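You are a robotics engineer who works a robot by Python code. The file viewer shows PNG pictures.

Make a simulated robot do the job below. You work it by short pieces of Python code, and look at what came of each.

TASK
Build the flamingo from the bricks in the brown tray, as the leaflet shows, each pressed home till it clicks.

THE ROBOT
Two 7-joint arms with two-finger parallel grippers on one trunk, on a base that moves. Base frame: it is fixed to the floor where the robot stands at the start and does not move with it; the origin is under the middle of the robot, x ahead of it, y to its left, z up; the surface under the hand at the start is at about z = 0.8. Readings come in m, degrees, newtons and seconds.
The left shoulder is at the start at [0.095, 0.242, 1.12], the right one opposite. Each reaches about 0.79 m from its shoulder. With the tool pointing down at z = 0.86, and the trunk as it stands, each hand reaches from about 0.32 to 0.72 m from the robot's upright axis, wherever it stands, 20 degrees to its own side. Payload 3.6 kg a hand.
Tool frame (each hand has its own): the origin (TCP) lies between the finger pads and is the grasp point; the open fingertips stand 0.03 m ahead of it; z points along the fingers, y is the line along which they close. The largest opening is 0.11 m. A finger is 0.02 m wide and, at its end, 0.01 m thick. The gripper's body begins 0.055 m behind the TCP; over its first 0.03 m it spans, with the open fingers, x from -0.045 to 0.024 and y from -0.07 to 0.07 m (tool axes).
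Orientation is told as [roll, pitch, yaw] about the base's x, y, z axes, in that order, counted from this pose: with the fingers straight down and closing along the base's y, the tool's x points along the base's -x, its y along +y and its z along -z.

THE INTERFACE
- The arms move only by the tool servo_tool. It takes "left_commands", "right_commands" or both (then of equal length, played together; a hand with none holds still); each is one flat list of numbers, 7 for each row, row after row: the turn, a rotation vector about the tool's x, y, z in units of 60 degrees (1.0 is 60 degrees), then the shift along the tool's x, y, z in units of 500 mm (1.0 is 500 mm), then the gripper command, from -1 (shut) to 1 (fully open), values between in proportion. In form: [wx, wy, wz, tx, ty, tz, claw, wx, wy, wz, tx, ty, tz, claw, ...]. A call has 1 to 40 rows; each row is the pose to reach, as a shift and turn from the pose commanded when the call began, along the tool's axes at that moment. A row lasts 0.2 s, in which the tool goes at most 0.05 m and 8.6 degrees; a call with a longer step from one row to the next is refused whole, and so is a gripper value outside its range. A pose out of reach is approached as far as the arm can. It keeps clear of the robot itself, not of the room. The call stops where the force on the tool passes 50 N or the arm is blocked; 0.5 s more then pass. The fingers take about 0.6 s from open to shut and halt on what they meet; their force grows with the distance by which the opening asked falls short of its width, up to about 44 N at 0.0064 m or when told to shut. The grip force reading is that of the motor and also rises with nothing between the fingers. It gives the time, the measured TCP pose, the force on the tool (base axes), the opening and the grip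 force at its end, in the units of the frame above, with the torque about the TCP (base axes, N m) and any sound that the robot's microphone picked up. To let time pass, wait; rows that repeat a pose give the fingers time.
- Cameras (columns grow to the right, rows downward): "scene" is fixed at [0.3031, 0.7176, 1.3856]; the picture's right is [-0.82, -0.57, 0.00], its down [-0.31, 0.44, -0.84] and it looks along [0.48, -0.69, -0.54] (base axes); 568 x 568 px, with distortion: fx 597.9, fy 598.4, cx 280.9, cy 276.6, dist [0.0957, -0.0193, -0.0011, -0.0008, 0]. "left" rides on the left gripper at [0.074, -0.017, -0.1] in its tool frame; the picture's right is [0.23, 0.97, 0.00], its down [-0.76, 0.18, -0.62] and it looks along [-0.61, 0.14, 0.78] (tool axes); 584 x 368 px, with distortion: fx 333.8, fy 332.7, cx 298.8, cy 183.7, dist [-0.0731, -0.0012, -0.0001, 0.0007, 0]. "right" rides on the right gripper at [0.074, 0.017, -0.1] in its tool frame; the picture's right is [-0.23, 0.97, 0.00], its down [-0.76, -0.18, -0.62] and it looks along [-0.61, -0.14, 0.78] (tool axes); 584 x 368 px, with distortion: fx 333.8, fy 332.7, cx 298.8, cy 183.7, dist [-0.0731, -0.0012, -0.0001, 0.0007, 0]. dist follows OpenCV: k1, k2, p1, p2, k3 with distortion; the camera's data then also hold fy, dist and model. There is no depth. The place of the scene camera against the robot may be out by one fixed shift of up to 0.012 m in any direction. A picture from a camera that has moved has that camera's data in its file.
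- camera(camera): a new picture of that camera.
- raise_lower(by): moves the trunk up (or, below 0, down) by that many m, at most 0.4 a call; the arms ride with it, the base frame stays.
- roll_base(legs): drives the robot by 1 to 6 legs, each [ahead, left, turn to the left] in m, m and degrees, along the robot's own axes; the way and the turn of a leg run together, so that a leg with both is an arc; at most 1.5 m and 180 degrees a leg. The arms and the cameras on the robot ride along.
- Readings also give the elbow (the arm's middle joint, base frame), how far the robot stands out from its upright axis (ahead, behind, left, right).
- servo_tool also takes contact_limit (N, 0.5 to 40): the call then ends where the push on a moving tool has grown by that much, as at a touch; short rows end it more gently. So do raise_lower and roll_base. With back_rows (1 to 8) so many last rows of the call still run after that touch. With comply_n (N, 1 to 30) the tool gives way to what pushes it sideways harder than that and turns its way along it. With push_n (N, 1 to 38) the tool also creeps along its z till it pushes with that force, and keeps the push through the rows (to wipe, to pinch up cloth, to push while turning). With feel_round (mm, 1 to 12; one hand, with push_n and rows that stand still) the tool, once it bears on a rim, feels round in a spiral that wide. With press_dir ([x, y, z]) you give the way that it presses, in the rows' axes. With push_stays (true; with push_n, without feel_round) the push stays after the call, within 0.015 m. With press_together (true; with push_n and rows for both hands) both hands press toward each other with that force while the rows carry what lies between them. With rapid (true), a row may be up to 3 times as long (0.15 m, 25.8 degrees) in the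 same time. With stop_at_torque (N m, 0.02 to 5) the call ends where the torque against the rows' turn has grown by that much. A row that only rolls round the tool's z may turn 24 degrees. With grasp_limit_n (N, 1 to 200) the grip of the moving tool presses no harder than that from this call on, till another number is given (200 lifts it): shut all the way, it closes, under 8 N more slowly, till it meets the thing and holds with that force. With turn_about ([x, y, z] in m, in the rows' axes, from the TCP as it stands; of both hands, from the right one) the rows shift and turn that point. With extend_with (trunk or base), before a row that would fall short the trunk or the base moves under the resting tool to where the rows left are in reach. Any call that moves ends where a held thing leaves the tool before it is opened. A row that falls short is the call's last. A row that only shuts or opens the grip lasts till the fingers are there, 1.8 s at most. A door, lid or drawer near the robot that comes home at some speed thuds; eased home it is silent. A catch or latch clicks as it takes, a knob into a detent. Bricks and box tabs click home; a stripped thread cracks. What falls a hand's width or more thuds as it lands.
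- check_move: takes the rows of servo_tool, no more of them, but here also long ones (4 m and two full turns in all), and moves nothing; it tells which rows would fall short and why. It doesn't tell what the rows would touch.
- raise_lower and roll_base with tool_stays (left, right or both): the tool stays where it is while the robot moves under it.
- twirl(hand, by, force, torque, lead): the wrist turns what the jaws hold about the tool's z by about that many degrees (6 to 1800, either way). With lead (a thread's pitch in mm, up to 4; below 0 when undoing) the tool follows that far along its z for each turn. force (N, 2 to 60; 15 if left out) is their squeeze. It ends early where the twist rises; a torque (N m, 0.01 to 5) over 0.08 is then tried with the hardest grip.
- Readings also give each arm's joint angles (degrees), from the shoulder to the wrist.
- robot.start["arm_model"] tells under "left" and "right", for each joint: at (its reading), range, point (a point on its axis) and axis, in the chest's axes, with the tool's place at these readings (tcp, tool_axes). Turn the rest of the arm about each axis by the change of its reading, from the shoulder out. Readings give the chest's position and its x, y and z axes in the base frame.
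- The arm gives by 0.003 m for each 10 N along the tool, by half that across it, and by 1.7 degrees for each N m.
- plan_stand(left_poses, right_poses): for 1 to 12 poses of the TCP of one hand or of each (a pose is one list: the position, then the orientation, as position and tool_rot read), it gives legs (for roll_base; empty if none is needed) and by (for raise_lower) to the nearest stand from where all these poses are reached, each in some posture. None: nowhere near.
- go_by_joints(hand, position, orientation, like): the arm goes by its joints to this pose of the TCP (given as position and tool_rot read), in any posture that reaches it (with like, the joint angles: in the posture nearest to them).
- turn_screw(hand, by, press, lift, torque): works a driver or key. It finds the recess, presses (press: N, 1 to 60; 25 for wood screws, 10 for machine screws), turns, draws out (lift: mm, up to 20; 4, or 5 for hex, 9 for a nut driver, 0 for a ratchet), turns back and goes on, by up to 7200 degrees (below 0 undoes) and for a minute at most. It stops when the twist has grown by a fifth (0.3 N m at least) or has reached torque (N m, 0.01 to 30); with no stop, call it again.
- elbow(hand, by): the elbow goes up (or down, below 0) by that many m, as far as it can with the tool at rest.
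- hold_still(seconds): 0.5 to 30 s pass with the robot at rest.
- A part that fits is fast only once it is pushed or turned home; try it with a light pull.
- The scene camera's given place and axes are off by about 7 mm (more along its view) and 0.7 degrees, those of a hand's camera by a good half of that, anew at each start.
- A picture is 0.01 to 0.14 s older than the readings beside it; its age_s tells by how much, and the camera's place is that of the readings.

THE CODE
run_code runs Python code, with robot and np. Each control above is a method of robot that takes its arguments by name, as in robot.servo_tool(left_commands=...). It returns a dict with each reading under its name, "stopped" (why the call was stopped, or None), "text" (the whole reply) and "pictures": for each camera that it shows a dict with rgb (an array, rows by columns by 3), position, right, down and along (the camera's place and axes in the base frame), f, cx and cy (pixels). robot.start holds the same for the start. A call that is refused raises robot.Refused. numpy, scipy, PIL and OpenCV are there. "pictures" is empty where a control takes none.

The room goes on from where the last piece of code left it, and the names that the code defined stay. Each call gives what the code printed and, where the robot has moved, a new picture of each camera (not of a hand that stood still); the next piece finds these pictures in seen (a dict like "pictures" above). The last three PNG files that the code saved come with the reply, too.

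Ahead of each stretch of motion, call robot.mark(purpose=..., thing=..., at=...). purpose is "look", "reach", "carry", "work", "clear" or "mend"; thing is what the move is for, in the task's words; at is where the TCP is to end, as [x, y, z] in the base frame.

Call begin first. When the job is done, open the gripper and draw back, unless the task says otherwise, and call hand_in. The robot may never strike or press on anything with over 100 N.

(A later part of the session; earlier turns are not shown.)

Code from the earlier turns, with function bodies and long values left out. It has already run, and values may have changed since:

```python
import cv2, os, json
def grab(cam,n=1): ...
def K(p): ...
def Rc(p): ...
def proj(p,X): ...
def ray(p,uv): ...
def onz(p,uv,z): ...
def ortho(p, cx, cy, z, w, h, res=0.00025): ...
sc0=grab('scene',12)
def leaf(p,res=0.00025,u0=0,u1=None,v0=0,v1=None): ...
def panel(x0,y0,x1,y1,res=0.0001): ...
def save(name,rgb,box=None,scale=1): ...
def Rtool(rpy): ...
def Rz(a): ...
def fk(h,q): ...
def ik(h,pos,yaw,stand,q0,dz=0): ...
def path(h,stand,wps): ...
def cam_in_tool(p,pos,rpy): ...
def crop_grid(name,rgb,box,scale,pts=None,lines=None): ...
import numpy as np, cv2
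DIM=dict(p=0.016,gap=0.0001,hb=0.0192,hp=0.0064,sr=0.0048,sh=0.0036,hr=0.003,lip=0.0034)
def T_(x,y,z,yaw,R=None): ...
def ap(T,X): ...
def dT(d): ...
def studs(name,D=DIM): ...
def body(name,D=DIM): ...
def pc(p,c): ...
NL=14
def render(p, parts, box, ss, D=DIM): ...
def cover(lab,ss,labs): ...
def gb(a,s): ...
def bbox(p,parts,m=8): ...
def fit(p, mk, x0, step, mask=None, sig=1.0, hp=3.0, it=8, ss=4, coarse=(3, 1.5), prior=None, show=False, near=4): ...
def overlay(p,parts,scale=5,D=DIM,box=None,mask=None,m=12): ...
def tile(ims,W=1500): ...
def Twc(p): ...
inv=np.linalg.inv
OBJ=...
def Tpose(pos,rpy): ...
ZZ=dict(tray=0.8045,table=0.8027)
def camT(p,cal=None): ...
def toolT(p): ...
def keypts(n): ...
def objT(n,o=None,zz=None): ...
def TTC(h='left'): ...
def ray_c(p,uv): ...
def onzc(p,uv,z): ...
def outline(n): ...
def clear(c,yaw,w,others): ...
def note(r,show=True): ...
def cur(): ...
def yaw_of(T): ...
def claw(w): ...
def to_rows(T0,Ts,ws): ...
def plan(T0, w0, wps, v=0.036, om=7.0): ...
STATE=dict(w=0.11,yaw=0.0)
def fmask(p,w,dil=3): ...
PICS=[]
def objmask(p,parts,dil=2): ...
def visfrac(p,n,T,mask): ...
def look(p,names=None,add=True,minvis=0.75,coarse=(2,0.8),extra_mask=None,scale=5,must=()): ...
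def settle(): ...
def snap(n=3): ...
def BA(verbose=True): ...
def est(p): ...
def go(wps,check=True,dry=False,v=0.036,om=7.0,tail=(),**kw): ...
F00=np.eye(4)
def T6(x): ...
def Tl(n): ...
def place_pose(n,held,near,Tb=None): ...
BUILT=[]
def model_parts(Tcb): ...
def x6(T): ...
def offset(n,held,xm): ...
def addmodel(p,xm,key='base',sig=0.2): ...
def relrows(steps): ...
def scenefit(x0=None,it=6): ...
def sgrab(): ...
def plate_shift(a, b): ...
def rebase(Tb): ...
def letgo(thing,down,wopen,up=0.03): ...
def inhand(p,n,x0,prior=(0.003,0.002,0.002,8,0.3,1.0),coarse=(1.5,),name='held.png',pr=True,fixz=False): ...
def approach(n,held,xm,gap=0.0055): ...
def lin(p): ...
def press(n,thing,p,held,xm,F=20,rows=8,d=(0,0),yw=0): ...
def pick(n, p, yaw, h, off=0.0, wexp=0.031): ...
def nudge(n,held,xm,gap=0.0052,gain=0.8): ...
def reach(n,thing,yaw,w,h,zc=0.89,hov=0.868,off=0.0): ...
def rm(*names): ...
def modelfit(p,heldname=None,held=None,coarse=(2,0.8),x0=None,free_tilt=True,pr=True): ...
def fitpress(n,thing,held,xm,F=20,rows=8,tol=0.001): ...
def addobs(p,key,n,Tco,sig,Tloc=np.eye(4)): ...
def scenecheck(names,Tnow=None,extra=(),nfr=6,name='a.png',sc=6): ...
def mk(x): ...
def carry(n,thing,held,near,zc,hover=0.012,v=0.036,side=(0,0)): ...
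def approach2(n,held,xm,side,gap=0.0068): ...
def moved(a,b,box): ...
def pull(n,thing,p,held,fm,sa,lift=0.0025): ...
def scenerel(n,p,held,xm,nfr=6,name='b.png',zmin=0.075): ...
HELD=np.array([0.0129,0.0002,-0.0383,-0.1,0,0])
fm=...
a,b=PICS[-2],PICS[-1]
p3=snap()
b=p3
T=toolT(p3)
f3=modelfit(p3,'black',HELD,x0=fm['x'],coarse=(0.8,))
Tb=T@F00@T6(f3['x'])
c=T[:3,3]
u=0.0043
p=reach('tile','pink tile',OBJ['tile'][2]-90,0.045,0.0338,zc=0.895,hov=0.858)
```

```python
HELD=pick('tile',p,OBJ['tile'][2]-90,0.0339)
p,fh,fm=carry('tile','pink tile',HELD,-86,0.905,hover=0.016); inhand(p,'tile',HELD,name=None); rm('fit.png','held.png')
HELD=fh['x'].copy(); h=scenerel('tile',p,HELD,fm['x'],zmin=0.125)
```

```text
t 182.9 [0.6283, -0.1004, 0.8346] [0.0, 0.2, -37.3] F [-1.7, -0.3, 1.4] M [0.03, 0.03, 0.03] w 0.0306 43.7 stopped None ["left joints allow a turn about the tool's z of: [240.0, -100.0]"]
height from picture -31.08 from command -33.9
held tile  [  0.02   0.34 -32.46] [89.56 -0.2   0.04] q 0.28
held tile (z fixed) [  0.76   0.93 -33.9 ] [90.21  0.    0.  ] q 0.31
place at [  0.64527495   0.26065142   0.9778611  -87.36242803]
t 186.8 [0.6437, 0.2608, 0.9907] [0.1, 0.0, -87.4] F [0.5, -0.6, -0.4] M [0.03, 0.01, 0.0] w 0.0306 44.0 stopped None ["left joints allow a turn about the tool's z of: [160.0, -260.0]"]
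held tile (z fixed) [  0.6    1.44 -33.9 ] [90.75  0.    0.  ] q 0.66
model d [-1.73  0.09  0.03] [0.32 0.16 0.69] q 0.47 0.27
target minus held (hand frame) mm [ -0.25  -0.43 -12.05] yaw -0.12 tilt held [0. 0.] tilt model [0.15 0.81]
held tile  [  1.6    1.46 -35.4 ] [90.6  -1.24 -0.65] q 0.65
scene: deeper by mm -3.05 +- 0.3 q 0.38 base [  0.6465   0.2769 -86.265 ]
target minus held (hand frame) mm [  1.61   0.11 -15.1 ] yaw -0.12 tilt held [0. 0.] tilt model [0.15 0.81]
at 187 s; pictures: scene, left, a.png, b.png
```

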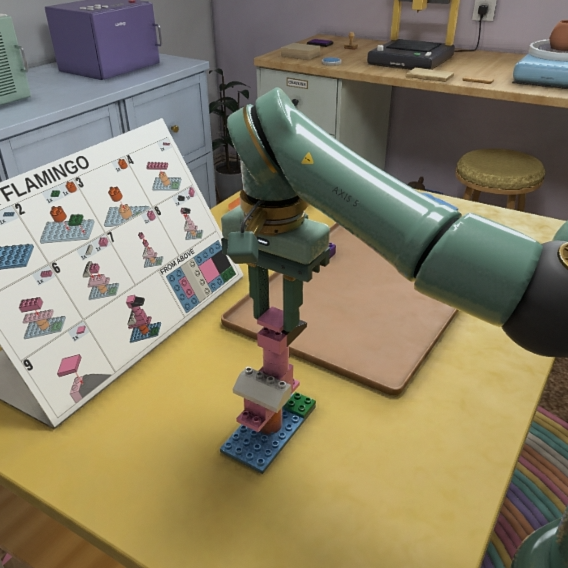

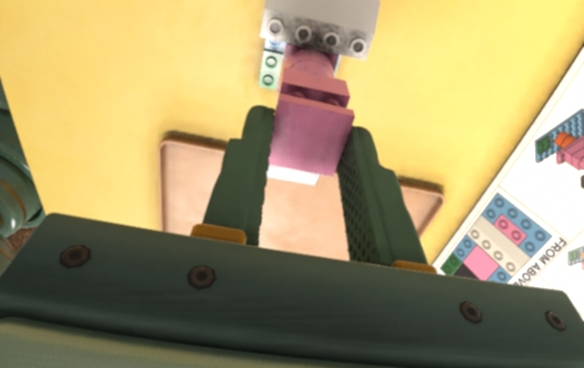

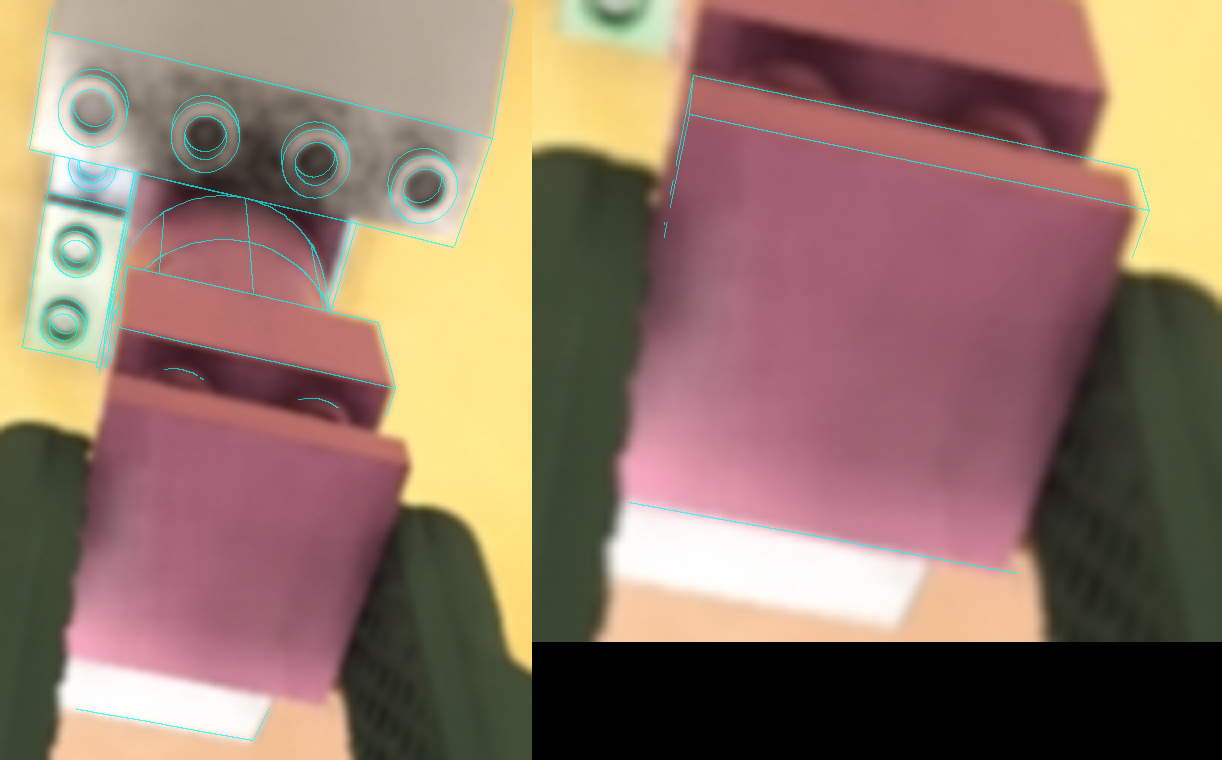

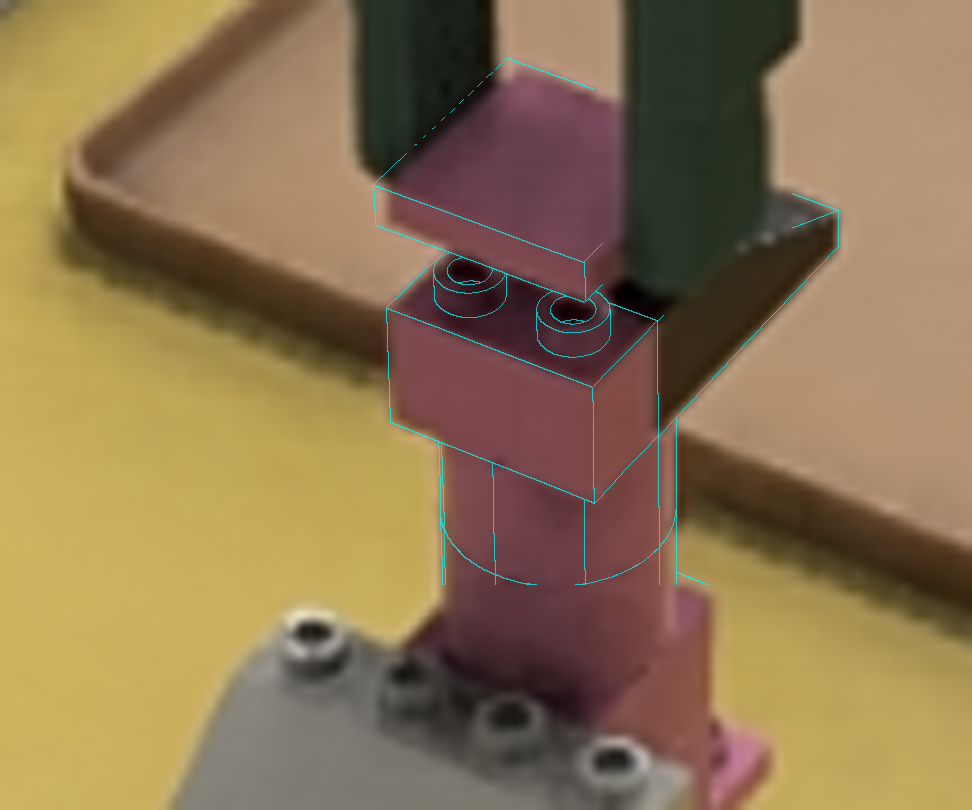

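```python
HELD=np.array([0.00002,0.0003,-0.03246,89.8,0,0]); offset('tile',HELD,fm['x'])
h=scenerel('tile',p,HELD,fm['x'],zmin=0.125)
Cj=inv(TTC())@F00
save('a.png',overlay(p,[('b12',Cj@T6(fm['x'])@Tl('b12')),('tile',Cj@T6(HELD))],8,box=(255,60,375,195)))
s=sgrab(); print('tray corner shift px',moved(sc0,s,(375,375,415,402)),moved(sc0,s,(214,308,236,335)))
```

```text
target minus held (hand frame) mm [  0.34   0.7  -13.49] yaw 0.83 tilt held [0. 0.] tilt model [0.15 0.81]
scene: deeper by mm -1.08 +- 0.28 q 0.36 base [  0.6466   0.2769 -86.3403]
target minus held (hand frame) mm [  1.     0.89 -14.58] yaw 0.83 tilt held [0. 0.] tilt model [0.15 0.81]
tray corner shift px (array([ 3.33, -0.7 ], dtype=float32), 0.986) (array([ 2.6 , -0.19], dtype=float32), 0.99)
at 187 s; pictures: b.png, a.png
```

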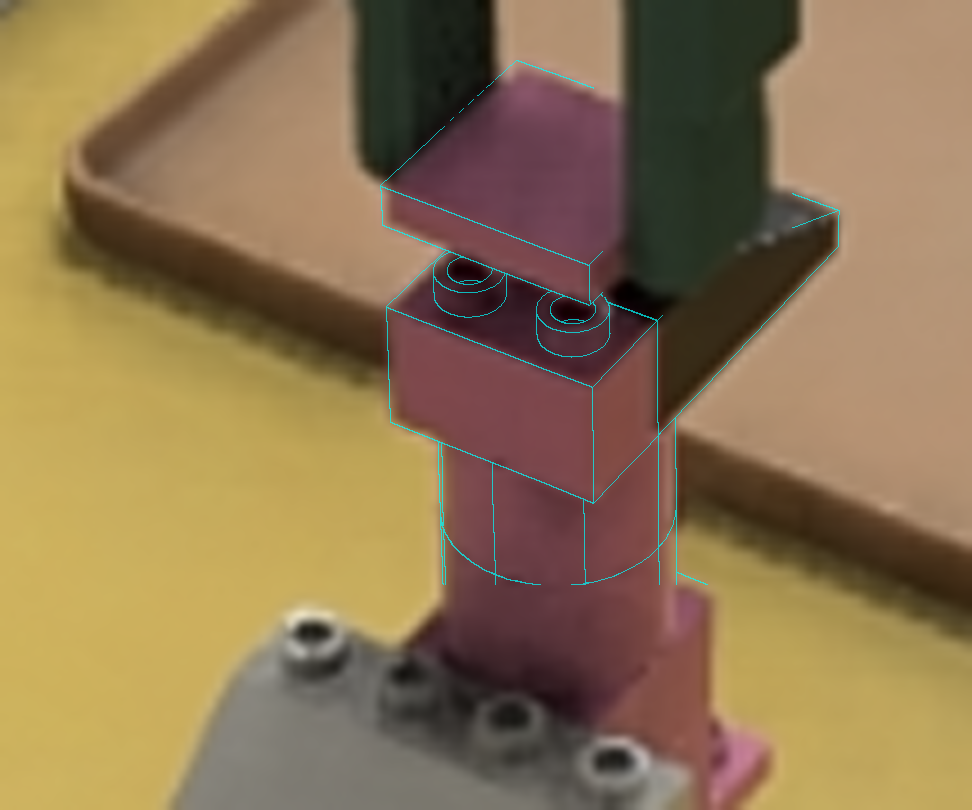

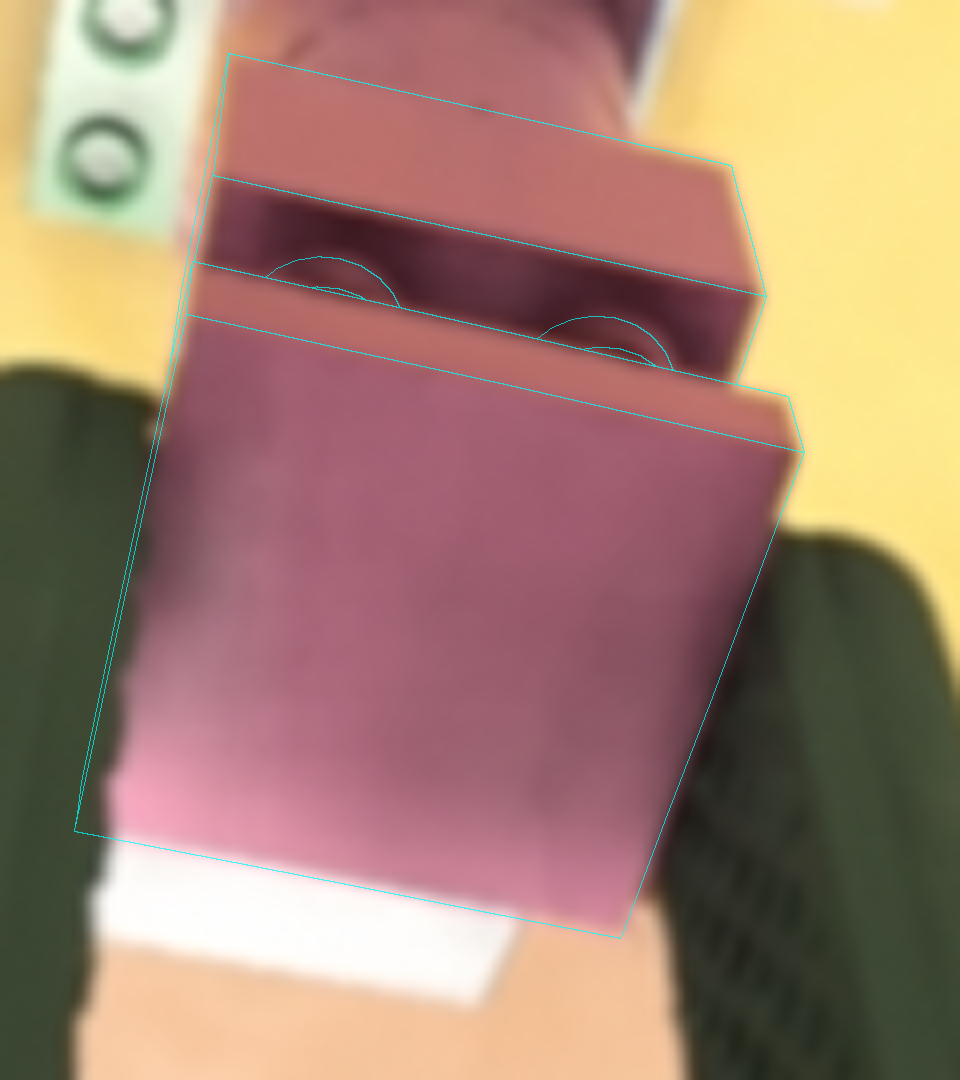

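```python
HELD=np.array([-0.00013,0.0003,-0.0322,89.9,0,0])
p,fm=approach('tile',HELD,fm['x'],gap=0.007)
d,yw=offset('tile',HELD,fm['x'])
if 0.0025>np.abs(d[:2]).max()>0.001: p,fm=nudge('tile',HELD,fm['x'],gap=0.0058); d,yw=offset('tile',HELD,fm['x'])
if np.abs(d[:2]).max()<0.0011 and abs(yw)<1: r,p,fm,sa=press('tile','pink tile',p,HELD,fm['x'],17,8,d=d[:2]*0.7,yw=yw*0.6)
```

```text
target minus held (hand frame) mm [  0.49   0.7  -13.75] yaw 0.73 tilt held [0. 0.] tilt model [0.15 0.81]
t 187.7 [0.6459, 0.2607, 0.9841] [-0.1, 0.0, -86.6] F [-0.5, 0.2, 0.1] M [-0.04, -0.01, -0.02] w 0.0306 43.9 stopped None ["left joints allow a turn about the tool's z of: [160.0, -260.0]"]
model d [ 0.07 -0.4  -1.18] [-0.08  0.11  0.69] q 0.48 0.25
target minus held (hand frame) mm [ 0.01 -0.6  -8.17] yaw -0.08 tilt held [0. 0.] tilt model [0.22 0.79]
target minus held (hand frame) mm [ 0.01 -0.6  -8.17] yaw -0.08 tilt held [0. 0.] tilt model [0.22 0.79]
target minus held (hand frame) mm [ 0.01 -0.6  -8.17] yaw -0.08 tilt held [0. 0.] tilt model [0.22 0.79]
t 189.4 [0.6439, 0.2601, 0.9807] [-0.1, 0.2, -86.6] F [-0.7, 1.1, 16.7] M [0.07, 0.21, 0.03] w 0.0306 43.7 stopped None ['left_mean force: [-0.55, 0.12, 16.2]', "left joints allow a turn about the tool's z of: [160.0, -260.0]", 'heard: pop']
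held tile (z fixed) [ -0.1    0.19 -32.2 ] [90.52  0.    0.  ] q 0.63
model d [ 0.45  0.89 -5.13] [0.05 0.34 0.59] q 0.48 0.29
target minus held (hand frame) mm [-0.2  -0.41 -5.06] yaw -0.64 tilt held [0. 0.] tilt model [0.54 0.54]
at 189 s; pictures: scene, left, a.png
```

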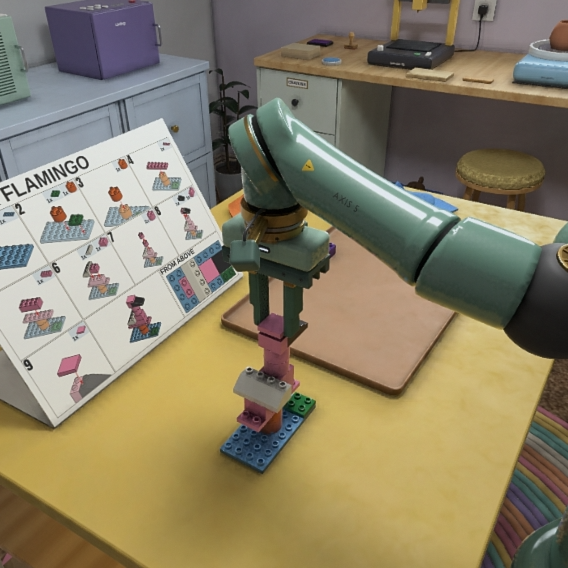

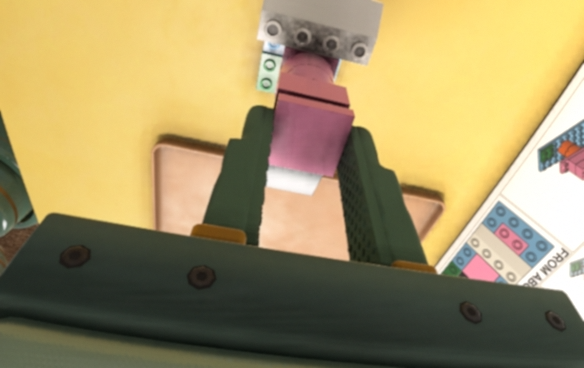

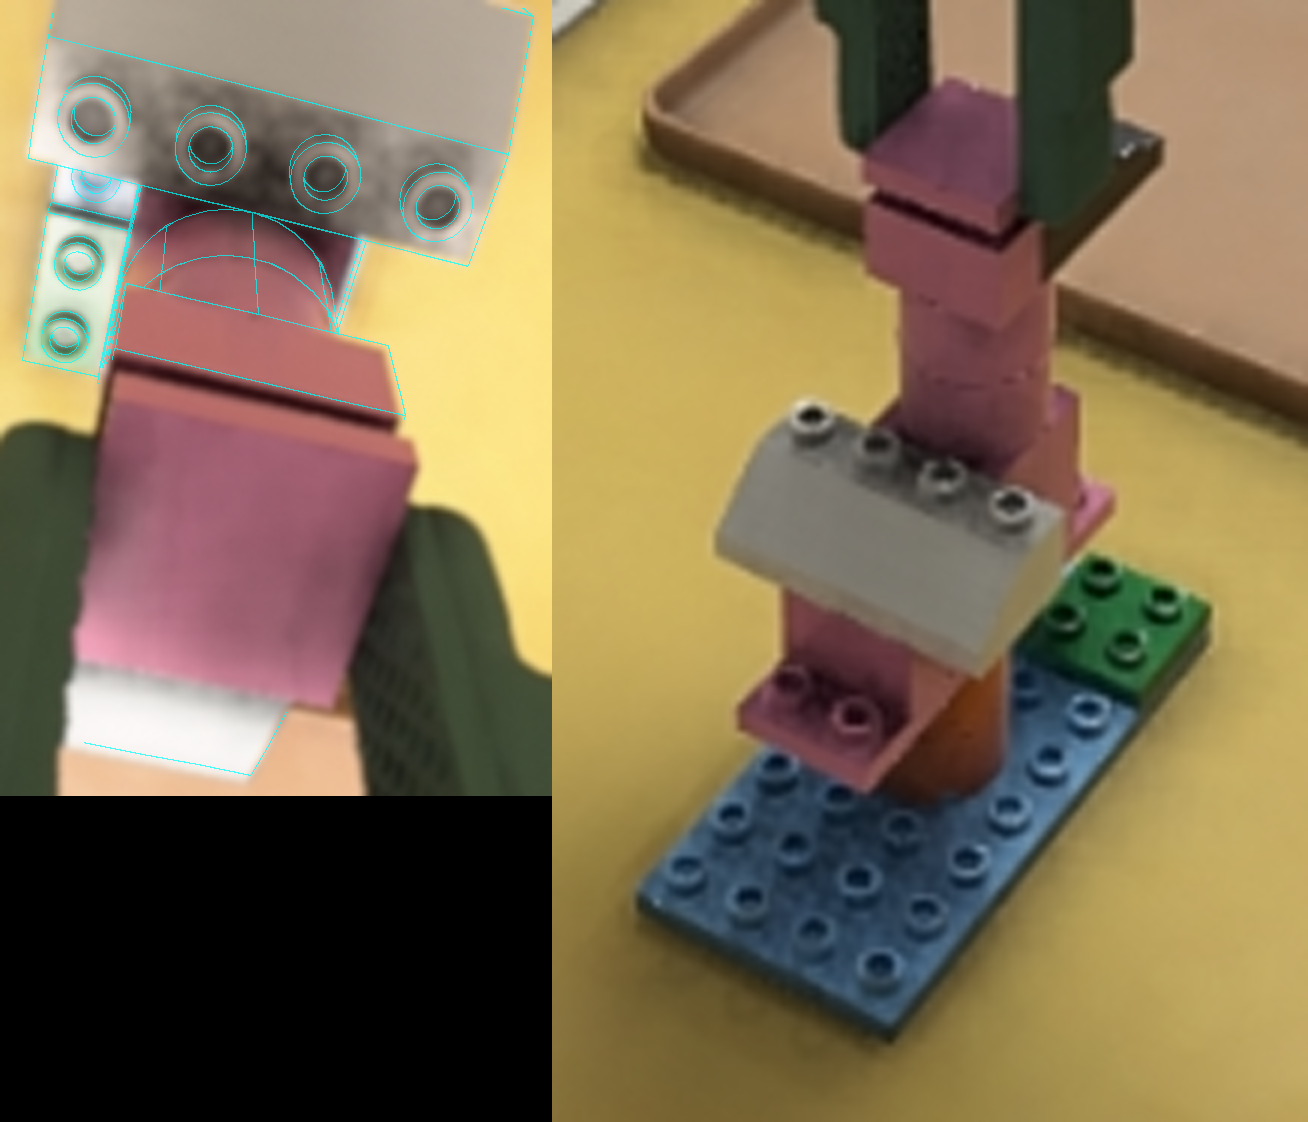

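```python
a,b=PICS[-2],PICS[-1]
s=grab('scene',10); s['cam']='scene'
save('a.png',np.hstack([crop_grid(None,q['rgb'],(250,20,385,210),7) for q in (a,b)]))
save('b.png',crop_grid(None,s['rgb'],(245,300,320,400),14))
```

```text
at 189 s; pictures: a.png, b.png
```

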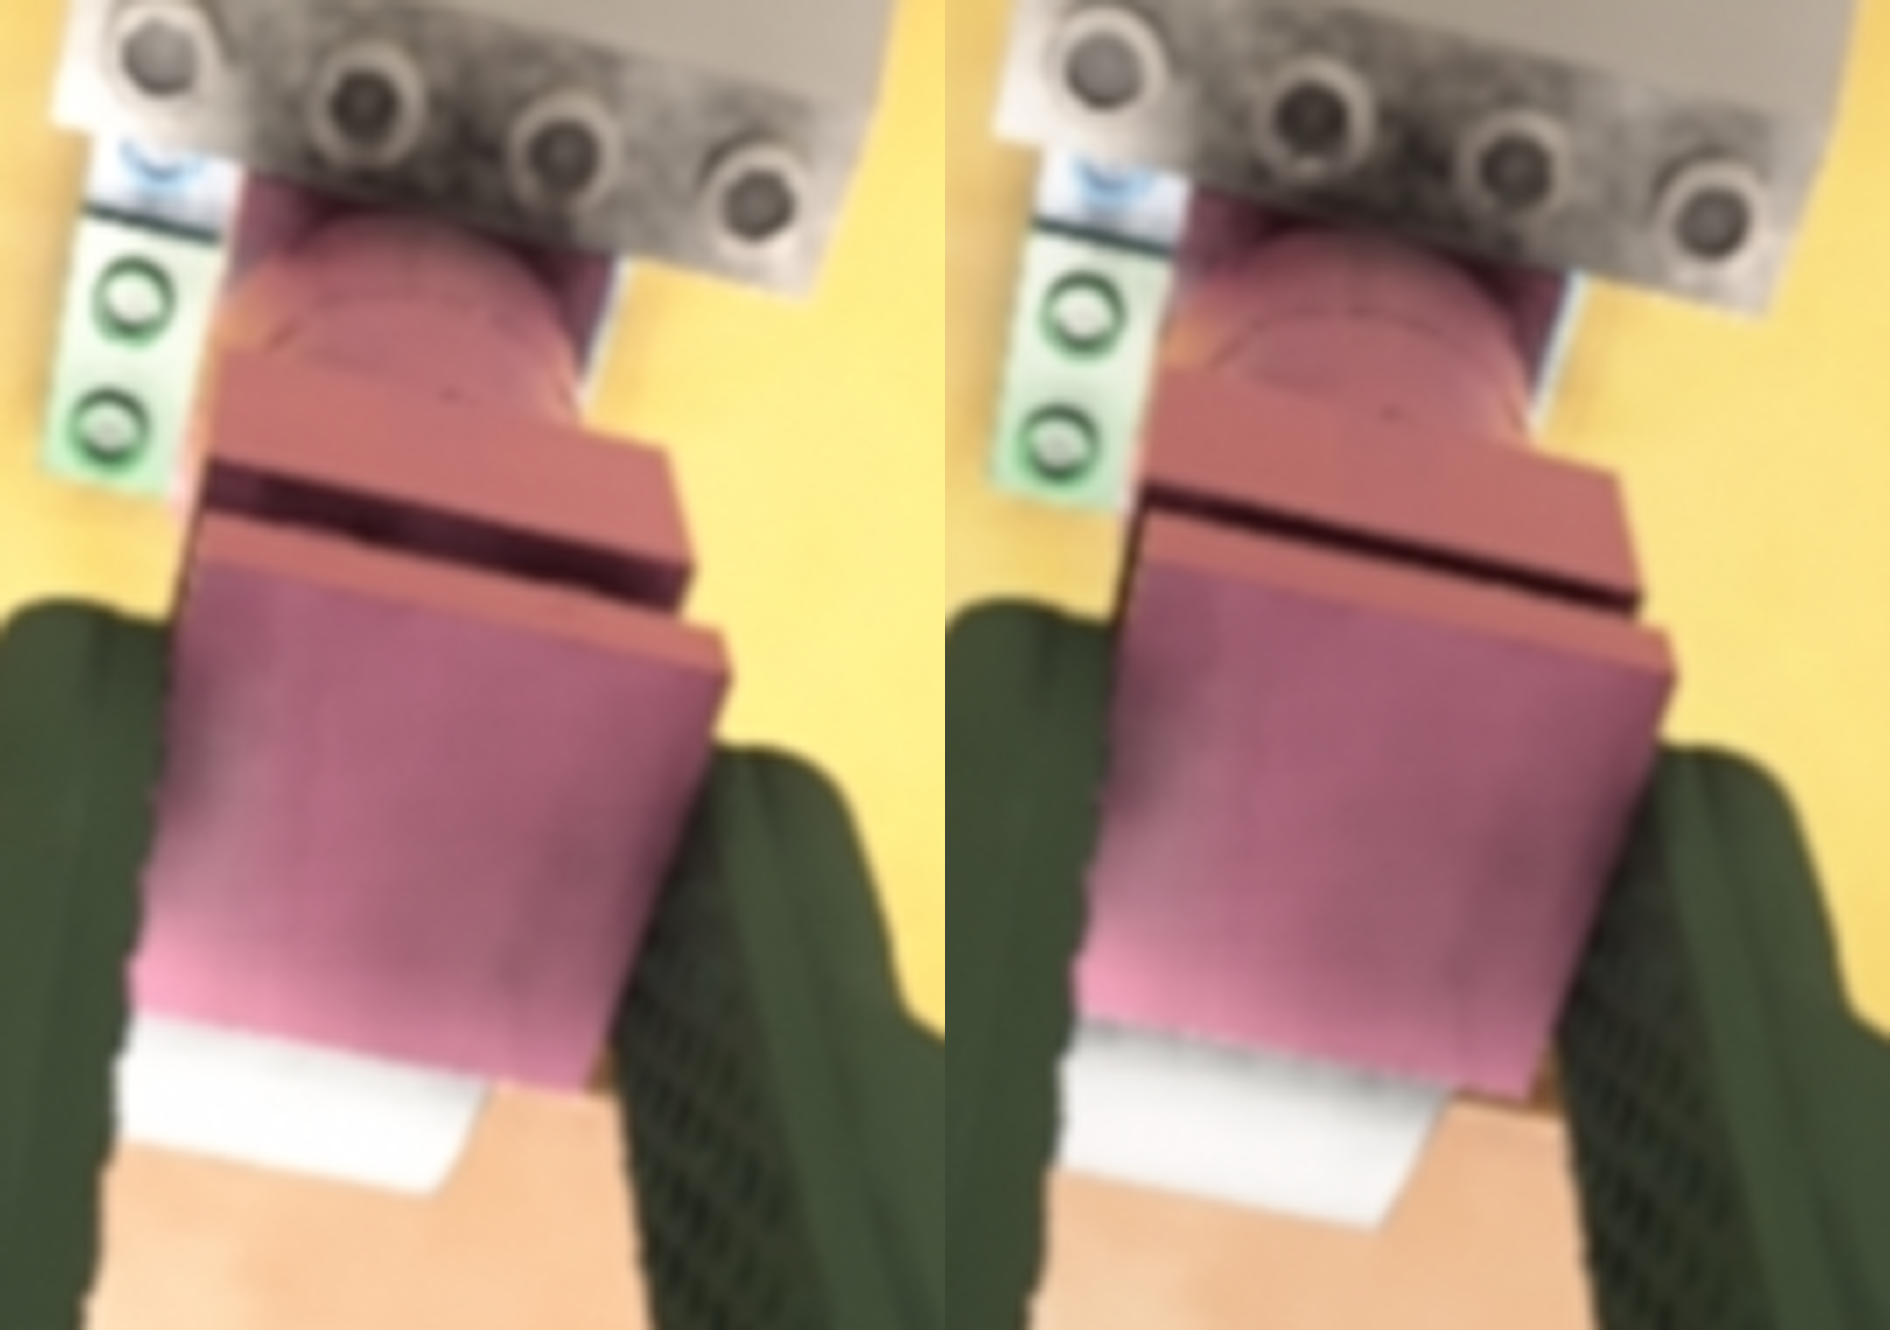

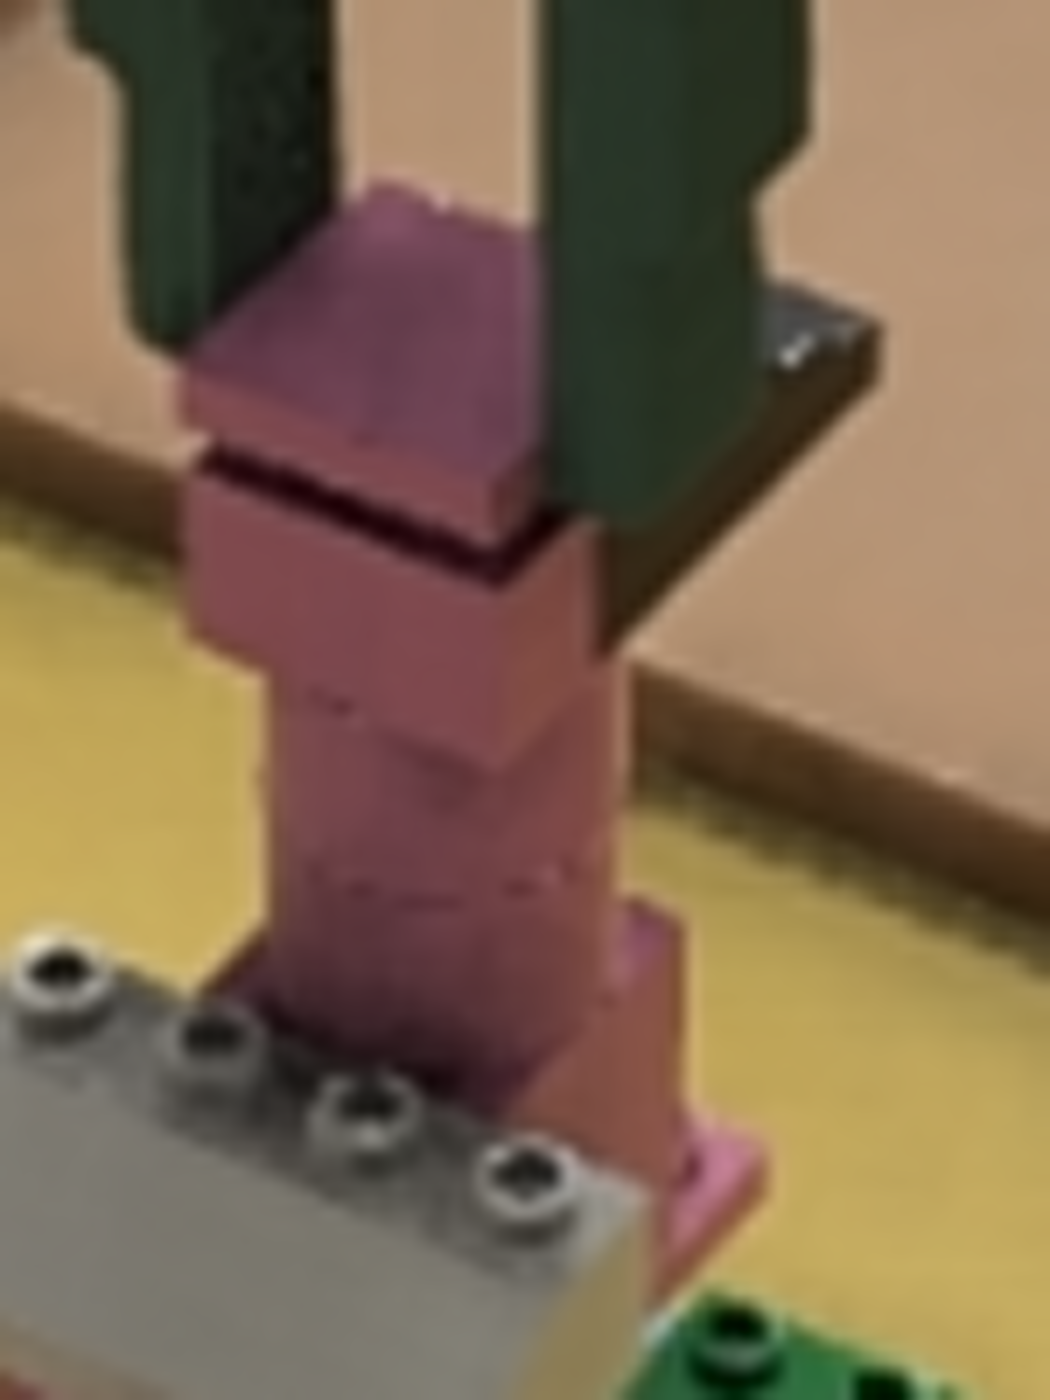

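```python
c=toolT(p)[:3,3]; u=16.7/2500+0.009
robot.mark(purpose='mend',thing='pink tile',at=[float(c[0]),float(c[1]),float(c[2]+0.009)])
r=note(robot.servo_tool(left_commands=relrows([(0,0,u*k,0,0) for k in (0.25,0.5,0.8,1.0)])))
p_first=PICS[-3]
x0=fm['x'].copy(); x0[2]-=0.008
p=snap(); fm=modelfit(p,'tile',HELD,x0=x0,coarse=(1.5,0.8)); offset('tile',HELD,fm['x'])
s=grab('scene',10); s['cam']='scene'
save('a.png',np.hstack([crop_grid(None,q['rgb'],(250,20,385,210),6) for q in (p_first,p)]+[cv2.resize(fm['im'],None,fx=1140/fm['im'].shape[0],fy=1140/fm['im'].shape[0])[:1140,:500]]) if False else tile([crop_grid(None,q['rgb'],(250,20,385,210),5) for q in (p_first,p)]+[fm['im']],2000))
h=scenerel('tile',p,HELD,fm['x'],zmin=0.11)
```

```text
t 190.5 [0.6449, 0.2603, 0.9885] [-0.1, 0.0, -86.7] F [0.7, 0.4, -0.4] M [0.0, 0.01, 0.01] w 0.0306 43.7 stopped None ["left joints allow a turn about the tool's z of: [160.0, -260.0]"]
model d [ 1.14 -1.48  0.25] [0.85 0.1  0.02] q 0.57 0.57
target minus held (hand frame) mm [ -0.02  -0.93 -12.69] yaw 0.82 tilt held [0. 0.] tilt model [0.22 0.15]
scene: deeper by mm -1.16 +- 0.3 q 0.35 base [  0.6458   0.277  -86.6094]
target minus held (hand frame) mm [  0.69  -0.73 -13.84] yaw 0.82 tilt held [0. 0.] tilt model [0.22 0.15]
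at 191 s; pictures: scene, left, a.png, b.png
```

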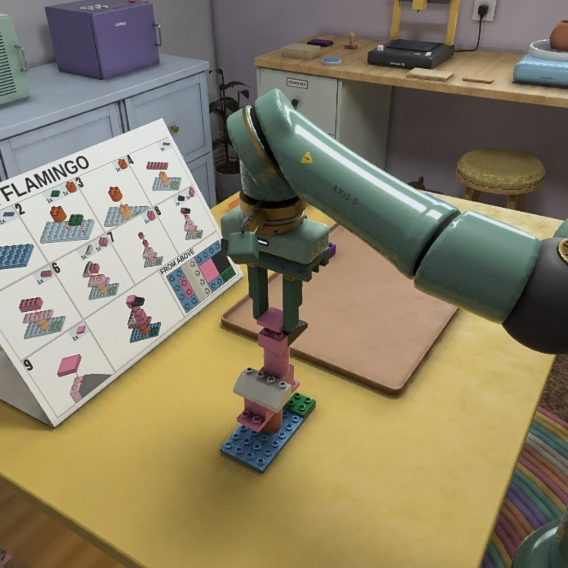

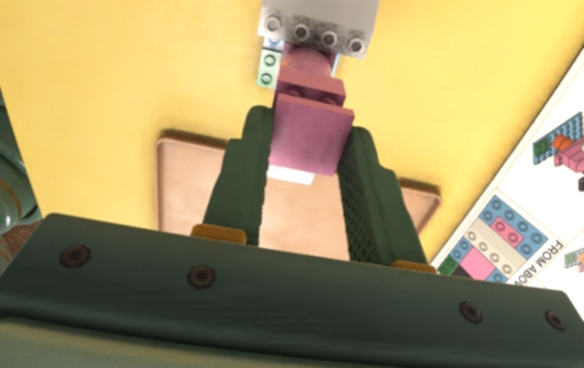

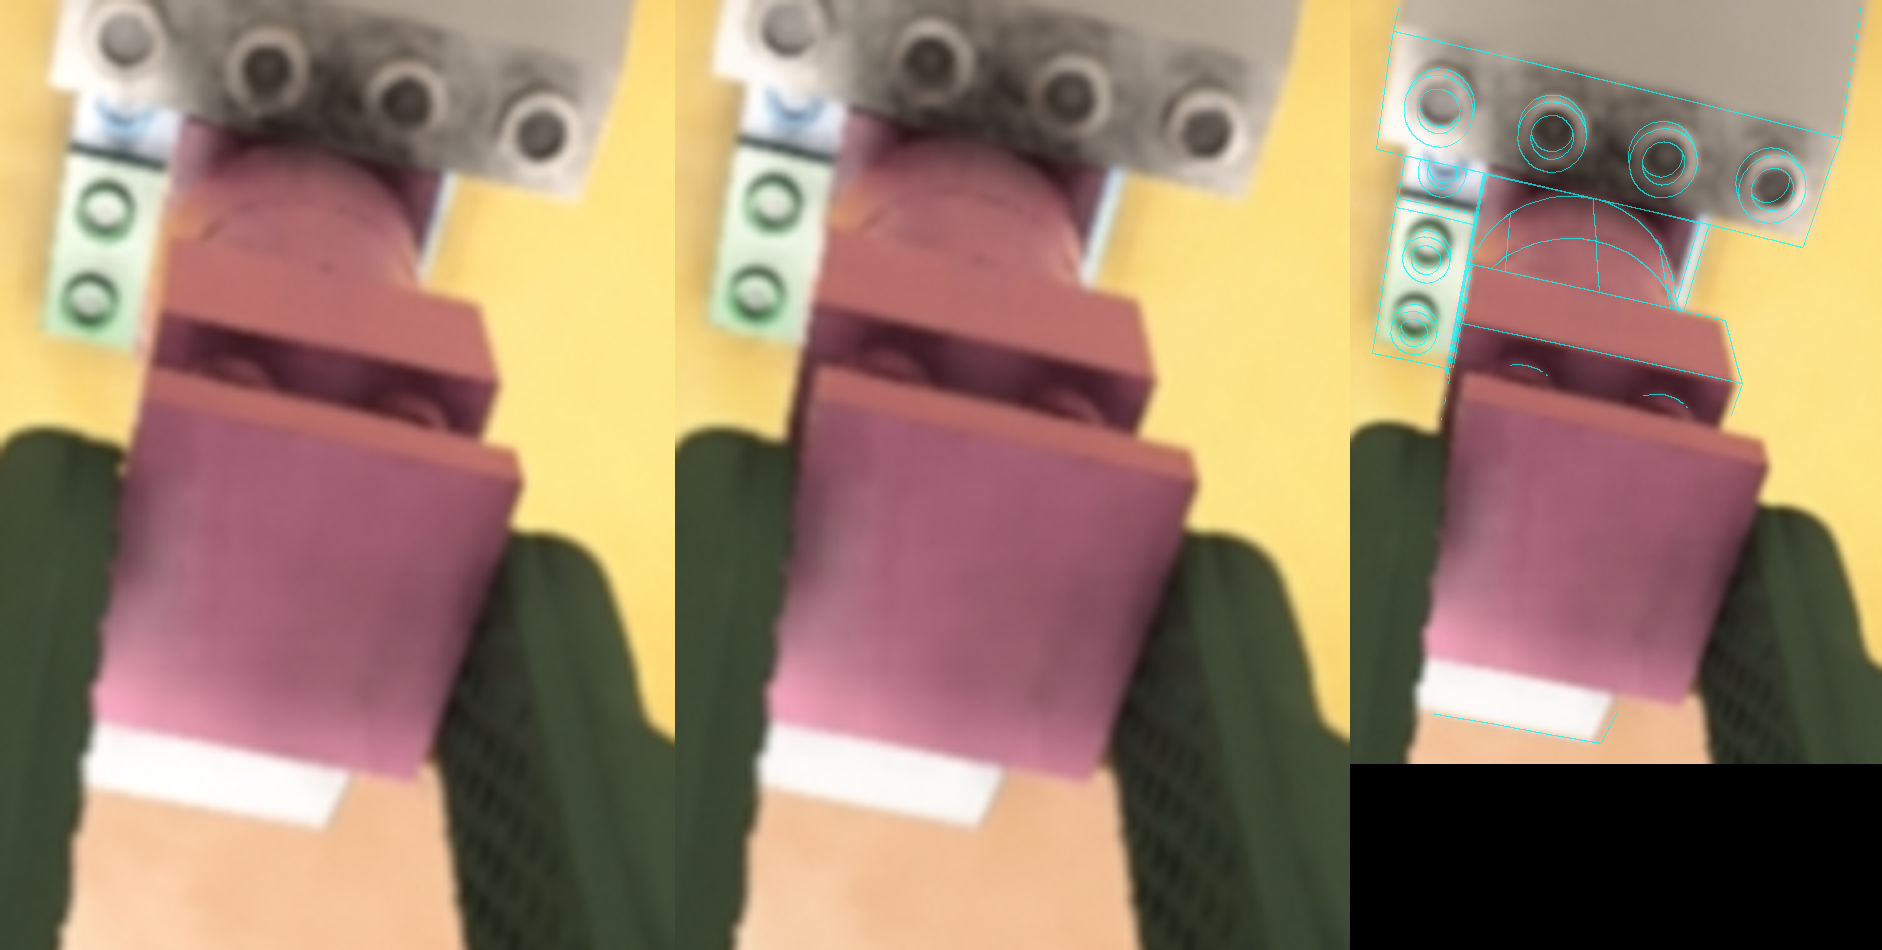

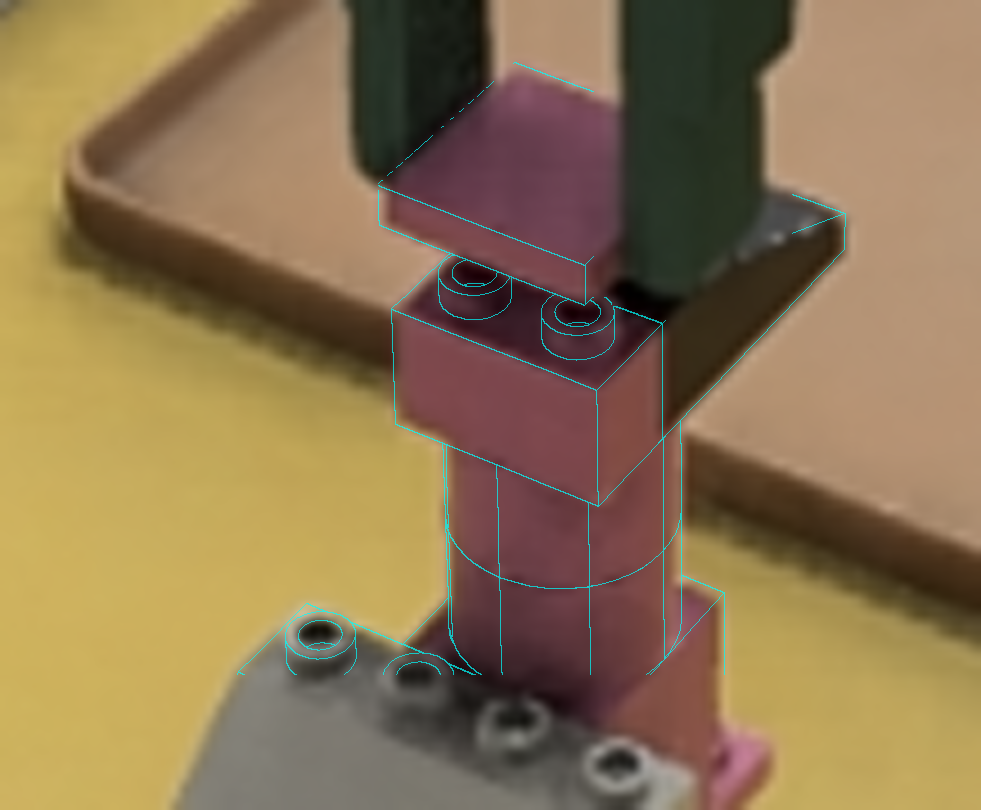

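```python
def partfit(p,xm,names,held=('tile',None)):
    # rigid fit of the whole model, then each named part's own sideways/lengthways offset
    Cj=inv(TTC())@F00; m=p['mask']&objmask(p,[('tile',Cj@T6(HELD))],3)
    mk=lambda x:(model_parts(Cj@T6(x)),DIM)
    f=fit(p,mk,xm,[1.2e-4,1.2e-4,1.5e-4,0.1,0.1,0.1],mask=m,sig=1.05,coarse=(1.5,0.8),prior=(0.004,0.004,0.003,2,0.5,0.5),near=3,ss=3,it=6); x=f['x']
    print('whole',np.round(x[:3]*1e3,2),np.round(x[3:],2),'q',round(f['q'],2))
    def mk2(y):
        P=model_parts(Cj@T6(x)); out=[]
        for n,T in P:
            if n in names: i=names.index(n); T=T@T_(y[2*i],y[2*i+1],0,0)
            out.append((n,T))
        return out,DIM
    g=fit(p,mk2,np.zeros(2*len(names)),[1.2e-4]*(2*len(names)),mask=m,sig=1.05,coarse=(),prior=[0.002]*(2*len(names)),near=3,ss=3,it=5)
    print({n:np.round(g['x'][2*i:2*i+2]*1e3,2).tolist() for i,n in enumerate(names)}); f['im']=overlay(p,mk(x)[0],5,mask=m,m=4); return f
x0=fm['x'].copy(); x0[5]=0.8; x0[0]-=0.0016
fa=partfit(p,x0,['green','white','prB','b12','black']); offset('tile',HELD,fa['x'])
x0=fa['x'].copy(); x0[1]+=0.0015
fb=partfit(p_first,x0,['green','white','prB','b12','black']); offset('tile',HELD,fb['x'])
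save('a.png',tile([fb['im'],fa['im']],2000))
```

```text
whole [ -18.93    0.25 -191.65] [0.17 0.59 1.08] q 0.25
{'green': [0.05, 0.01], 'white': [0.07, -0.05], 'prB': [-0.06, -0.02], 'b12': [0.0, -0.06], 'black': [0.59, -0.42]}
target minus held (hand frame) mm [ -0.02  -1.5  -12.58] yaw 0.27 tilt held [0. 0.] tilt model [0.59 1.08]
whole [ -18.06    1.3  -192.34] [0.7  0.26 0.9 ] q 0.26
{'green': [-0.03, -0.06], 'white': [0.07, -0.09], 'prB': [-0.23, 0.67], 'b12': [0.02, -0.09], 'black': [0.24, -0.19]}
target minus held (hand frame) mm [  0.39   0.54 -13.21] yaw 0.8 tilt held [0. 0.] tilt model [0.26 0.9 ]
at 191 s; pictures: a.png
```

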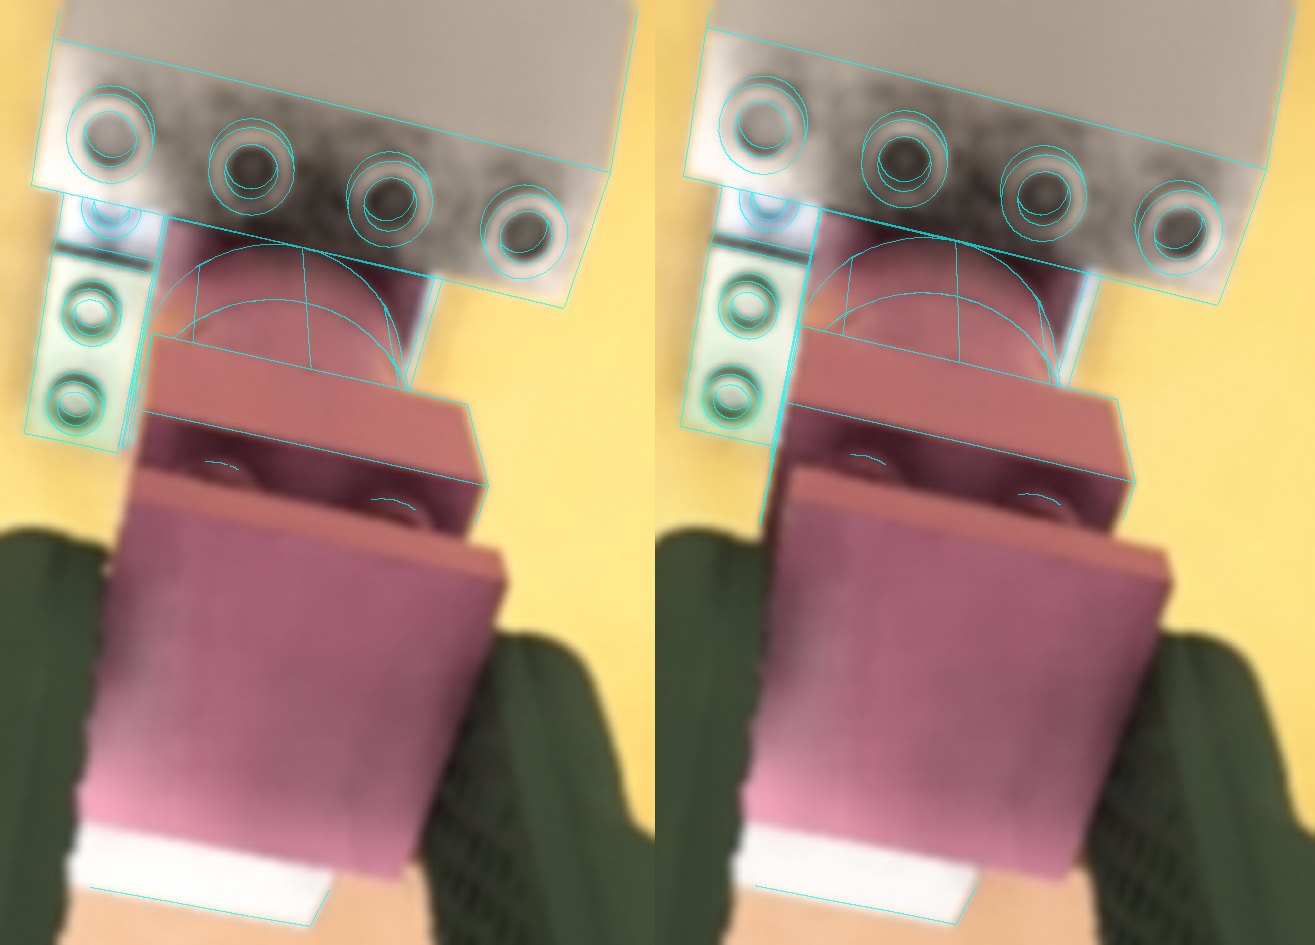

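```python
print(sorted(os.listdir('.'))[-30:])
def sections(s,Tnow=None):
    Cs=inv(camT(s)); mk=lambda x:(model_parts(Cs@T_(x[0],x[1],ZZ['table'],x[2])),DIM)
    parts=mk(OBJ['base'])[0]; box=np.array([0,0,568,568]); lab=render(s,parts,box,1); who=(lab.astype(int)-1)//NL; names=[n for n,_ in parts]
    hand=np.ones((568,568),bool)
    if Tnow is not None: hand[:int(pc(s,ap(Cs@objT('base'),[[0,-0.016,0.146]]))[0,1])]=False
    out={}
    for key,grp in (('base',['base','green']),('leg',['orA','orB']),('body',['p26','b24']),('white',['white']),('neck+head',['prA','prB','b12','black'])):
        m=np.isin(who,[names.index(g) for g in grp if g in names])&(lab>0); oth=(lab>0)&~m
        m=(cv2.dilate(m.astype(np.uint8),np.ones((5,5),np.uint8))>0)&hand
        if key=='base': m&=~(cv2.dilate(oth.astype(np.uint8),np.ones((3,3),np.uint8))>0)
        x0=out['base'] if out else np.array(OBJ['base'])
        f=fit(s,mk,x0,[3e-4,3e-4,0.3],mask=m,sig=0.6,coarse=(0.8,),ss=5,it=6,prior=[0.005,0.005,2 if not out else 0.01]); out[key]=f['x']
    print(out['base'].round(4),{k:np.round((v-out['base'])[:2]*1e3,2).tolist() for k,v in out.items() if k!='base'})
sections(s,1); sections(sa,1)
```

```text
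['.link', '.mark', '.new', '.shown', 'a.png', 'b.png', 'c.png', 'fitlib.py', 'l0.png', 'leaf.png', 'leafr.png', 'now.json', 'p1.png', 'p2.png', 'p3.png', 'p4.png', 'p5.png', 'pics', 'printed.txt', 'r0.png', 'top.png', 'tray.png']
[  0.6461   0.2792 -86.6504] {'leg': [0.18, -0.77], 'body': [0.16, -1.37], 'white': [-0.23, -1.82], 'neck+head': [-0.2, -2.26]}
[  0.6461   0.2792 -86.65  ] {'leg': [0.15, -0.67], 'body': [0.16, -1.37], 'white': [-0.26, -1.81], 'neck+head': [-0.28, -2.24]}
at 191 s; pictures: none, as the robot has not moved
```

```python
fs=sorted(os.listdir('pics')); print(len(fs),fs[:10],fs[-10:])
```

```text
1596 ['000_left.json', '000_left.png', '000_right.json', '000_right.png', '000_scene.json', '000_scene.png', '001_left.json', '001_left.png', '001_right.json', '001_right.png'] ['809_scene.json', '809_scene.png', '810_scene.json', '810_scene.png', '811_left.json', '811_left.png', '811_right.json', '811_right.png', '811_scene.json', '811_scene.png']
at 191 s; pictures: none, as the robot has not moved
```

```python
idx=sorted({f[:3] for f in fs})
tri=[i for i in idx if all(f'{i}_{c}.png' in fs for c in('left','right','scene'))]
print(open(f'pics/{tri[-1]}_left.json').read()[:400])
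last=None
for i in tri:
    j=json.load(open(f'pics/{i}_left.json')); pos=np.round(j['position'],2).tolist()
    if pos!=last and pos[1]<0.19: print(i,pos,end=' | ')
    last=pos
```

```text
{"position": [0.6252, 0.3333, 1.0898], "right": [0.9594, 0.2821, -0.0024], "down": [0.222, -0.7496, 0.6235], "along": [0.1741, -0.5987, -0.7818], "f": 333.8, "cx": 298.8, "cy": 183.7, "fy": 332.7, "dist": [-0.0731, -0.0012, -0.0001, 0.0007, 0], "model": "radial", "age_s": 0.038}
000 [0.31, 0.14, 1.21] | 033 [0.47, -0.25, 1.22] | 043 [0.67, -0.19, 0.97] | 057 [0.72, -0.21, 0.97] | 065 [0.72, -0.21, 0.94] | 129 [0.72, 0.16, 0.96] | 140 [0.72, 0.16, 0.94] | 200 [0.76, -0.24, 0.97] | 256 [0.62, 0.05, 0.96] | 312 [0.67, 0.02, 0.97] | 361 [0.64, -0.14, 0.97] | 422 [0.57, 0.03, 0.97] | 482 [0.73, -0.13, 0.97] | 531 [0.51, -0.19, 0.97] | 581 [0.62, -0.18, 0.97] | 654 [0.63, -0.1, 0.97] | 732 [0.56, -0.07, 0.96] |
at 191 s; pictures: none, as the robot has not moved
```

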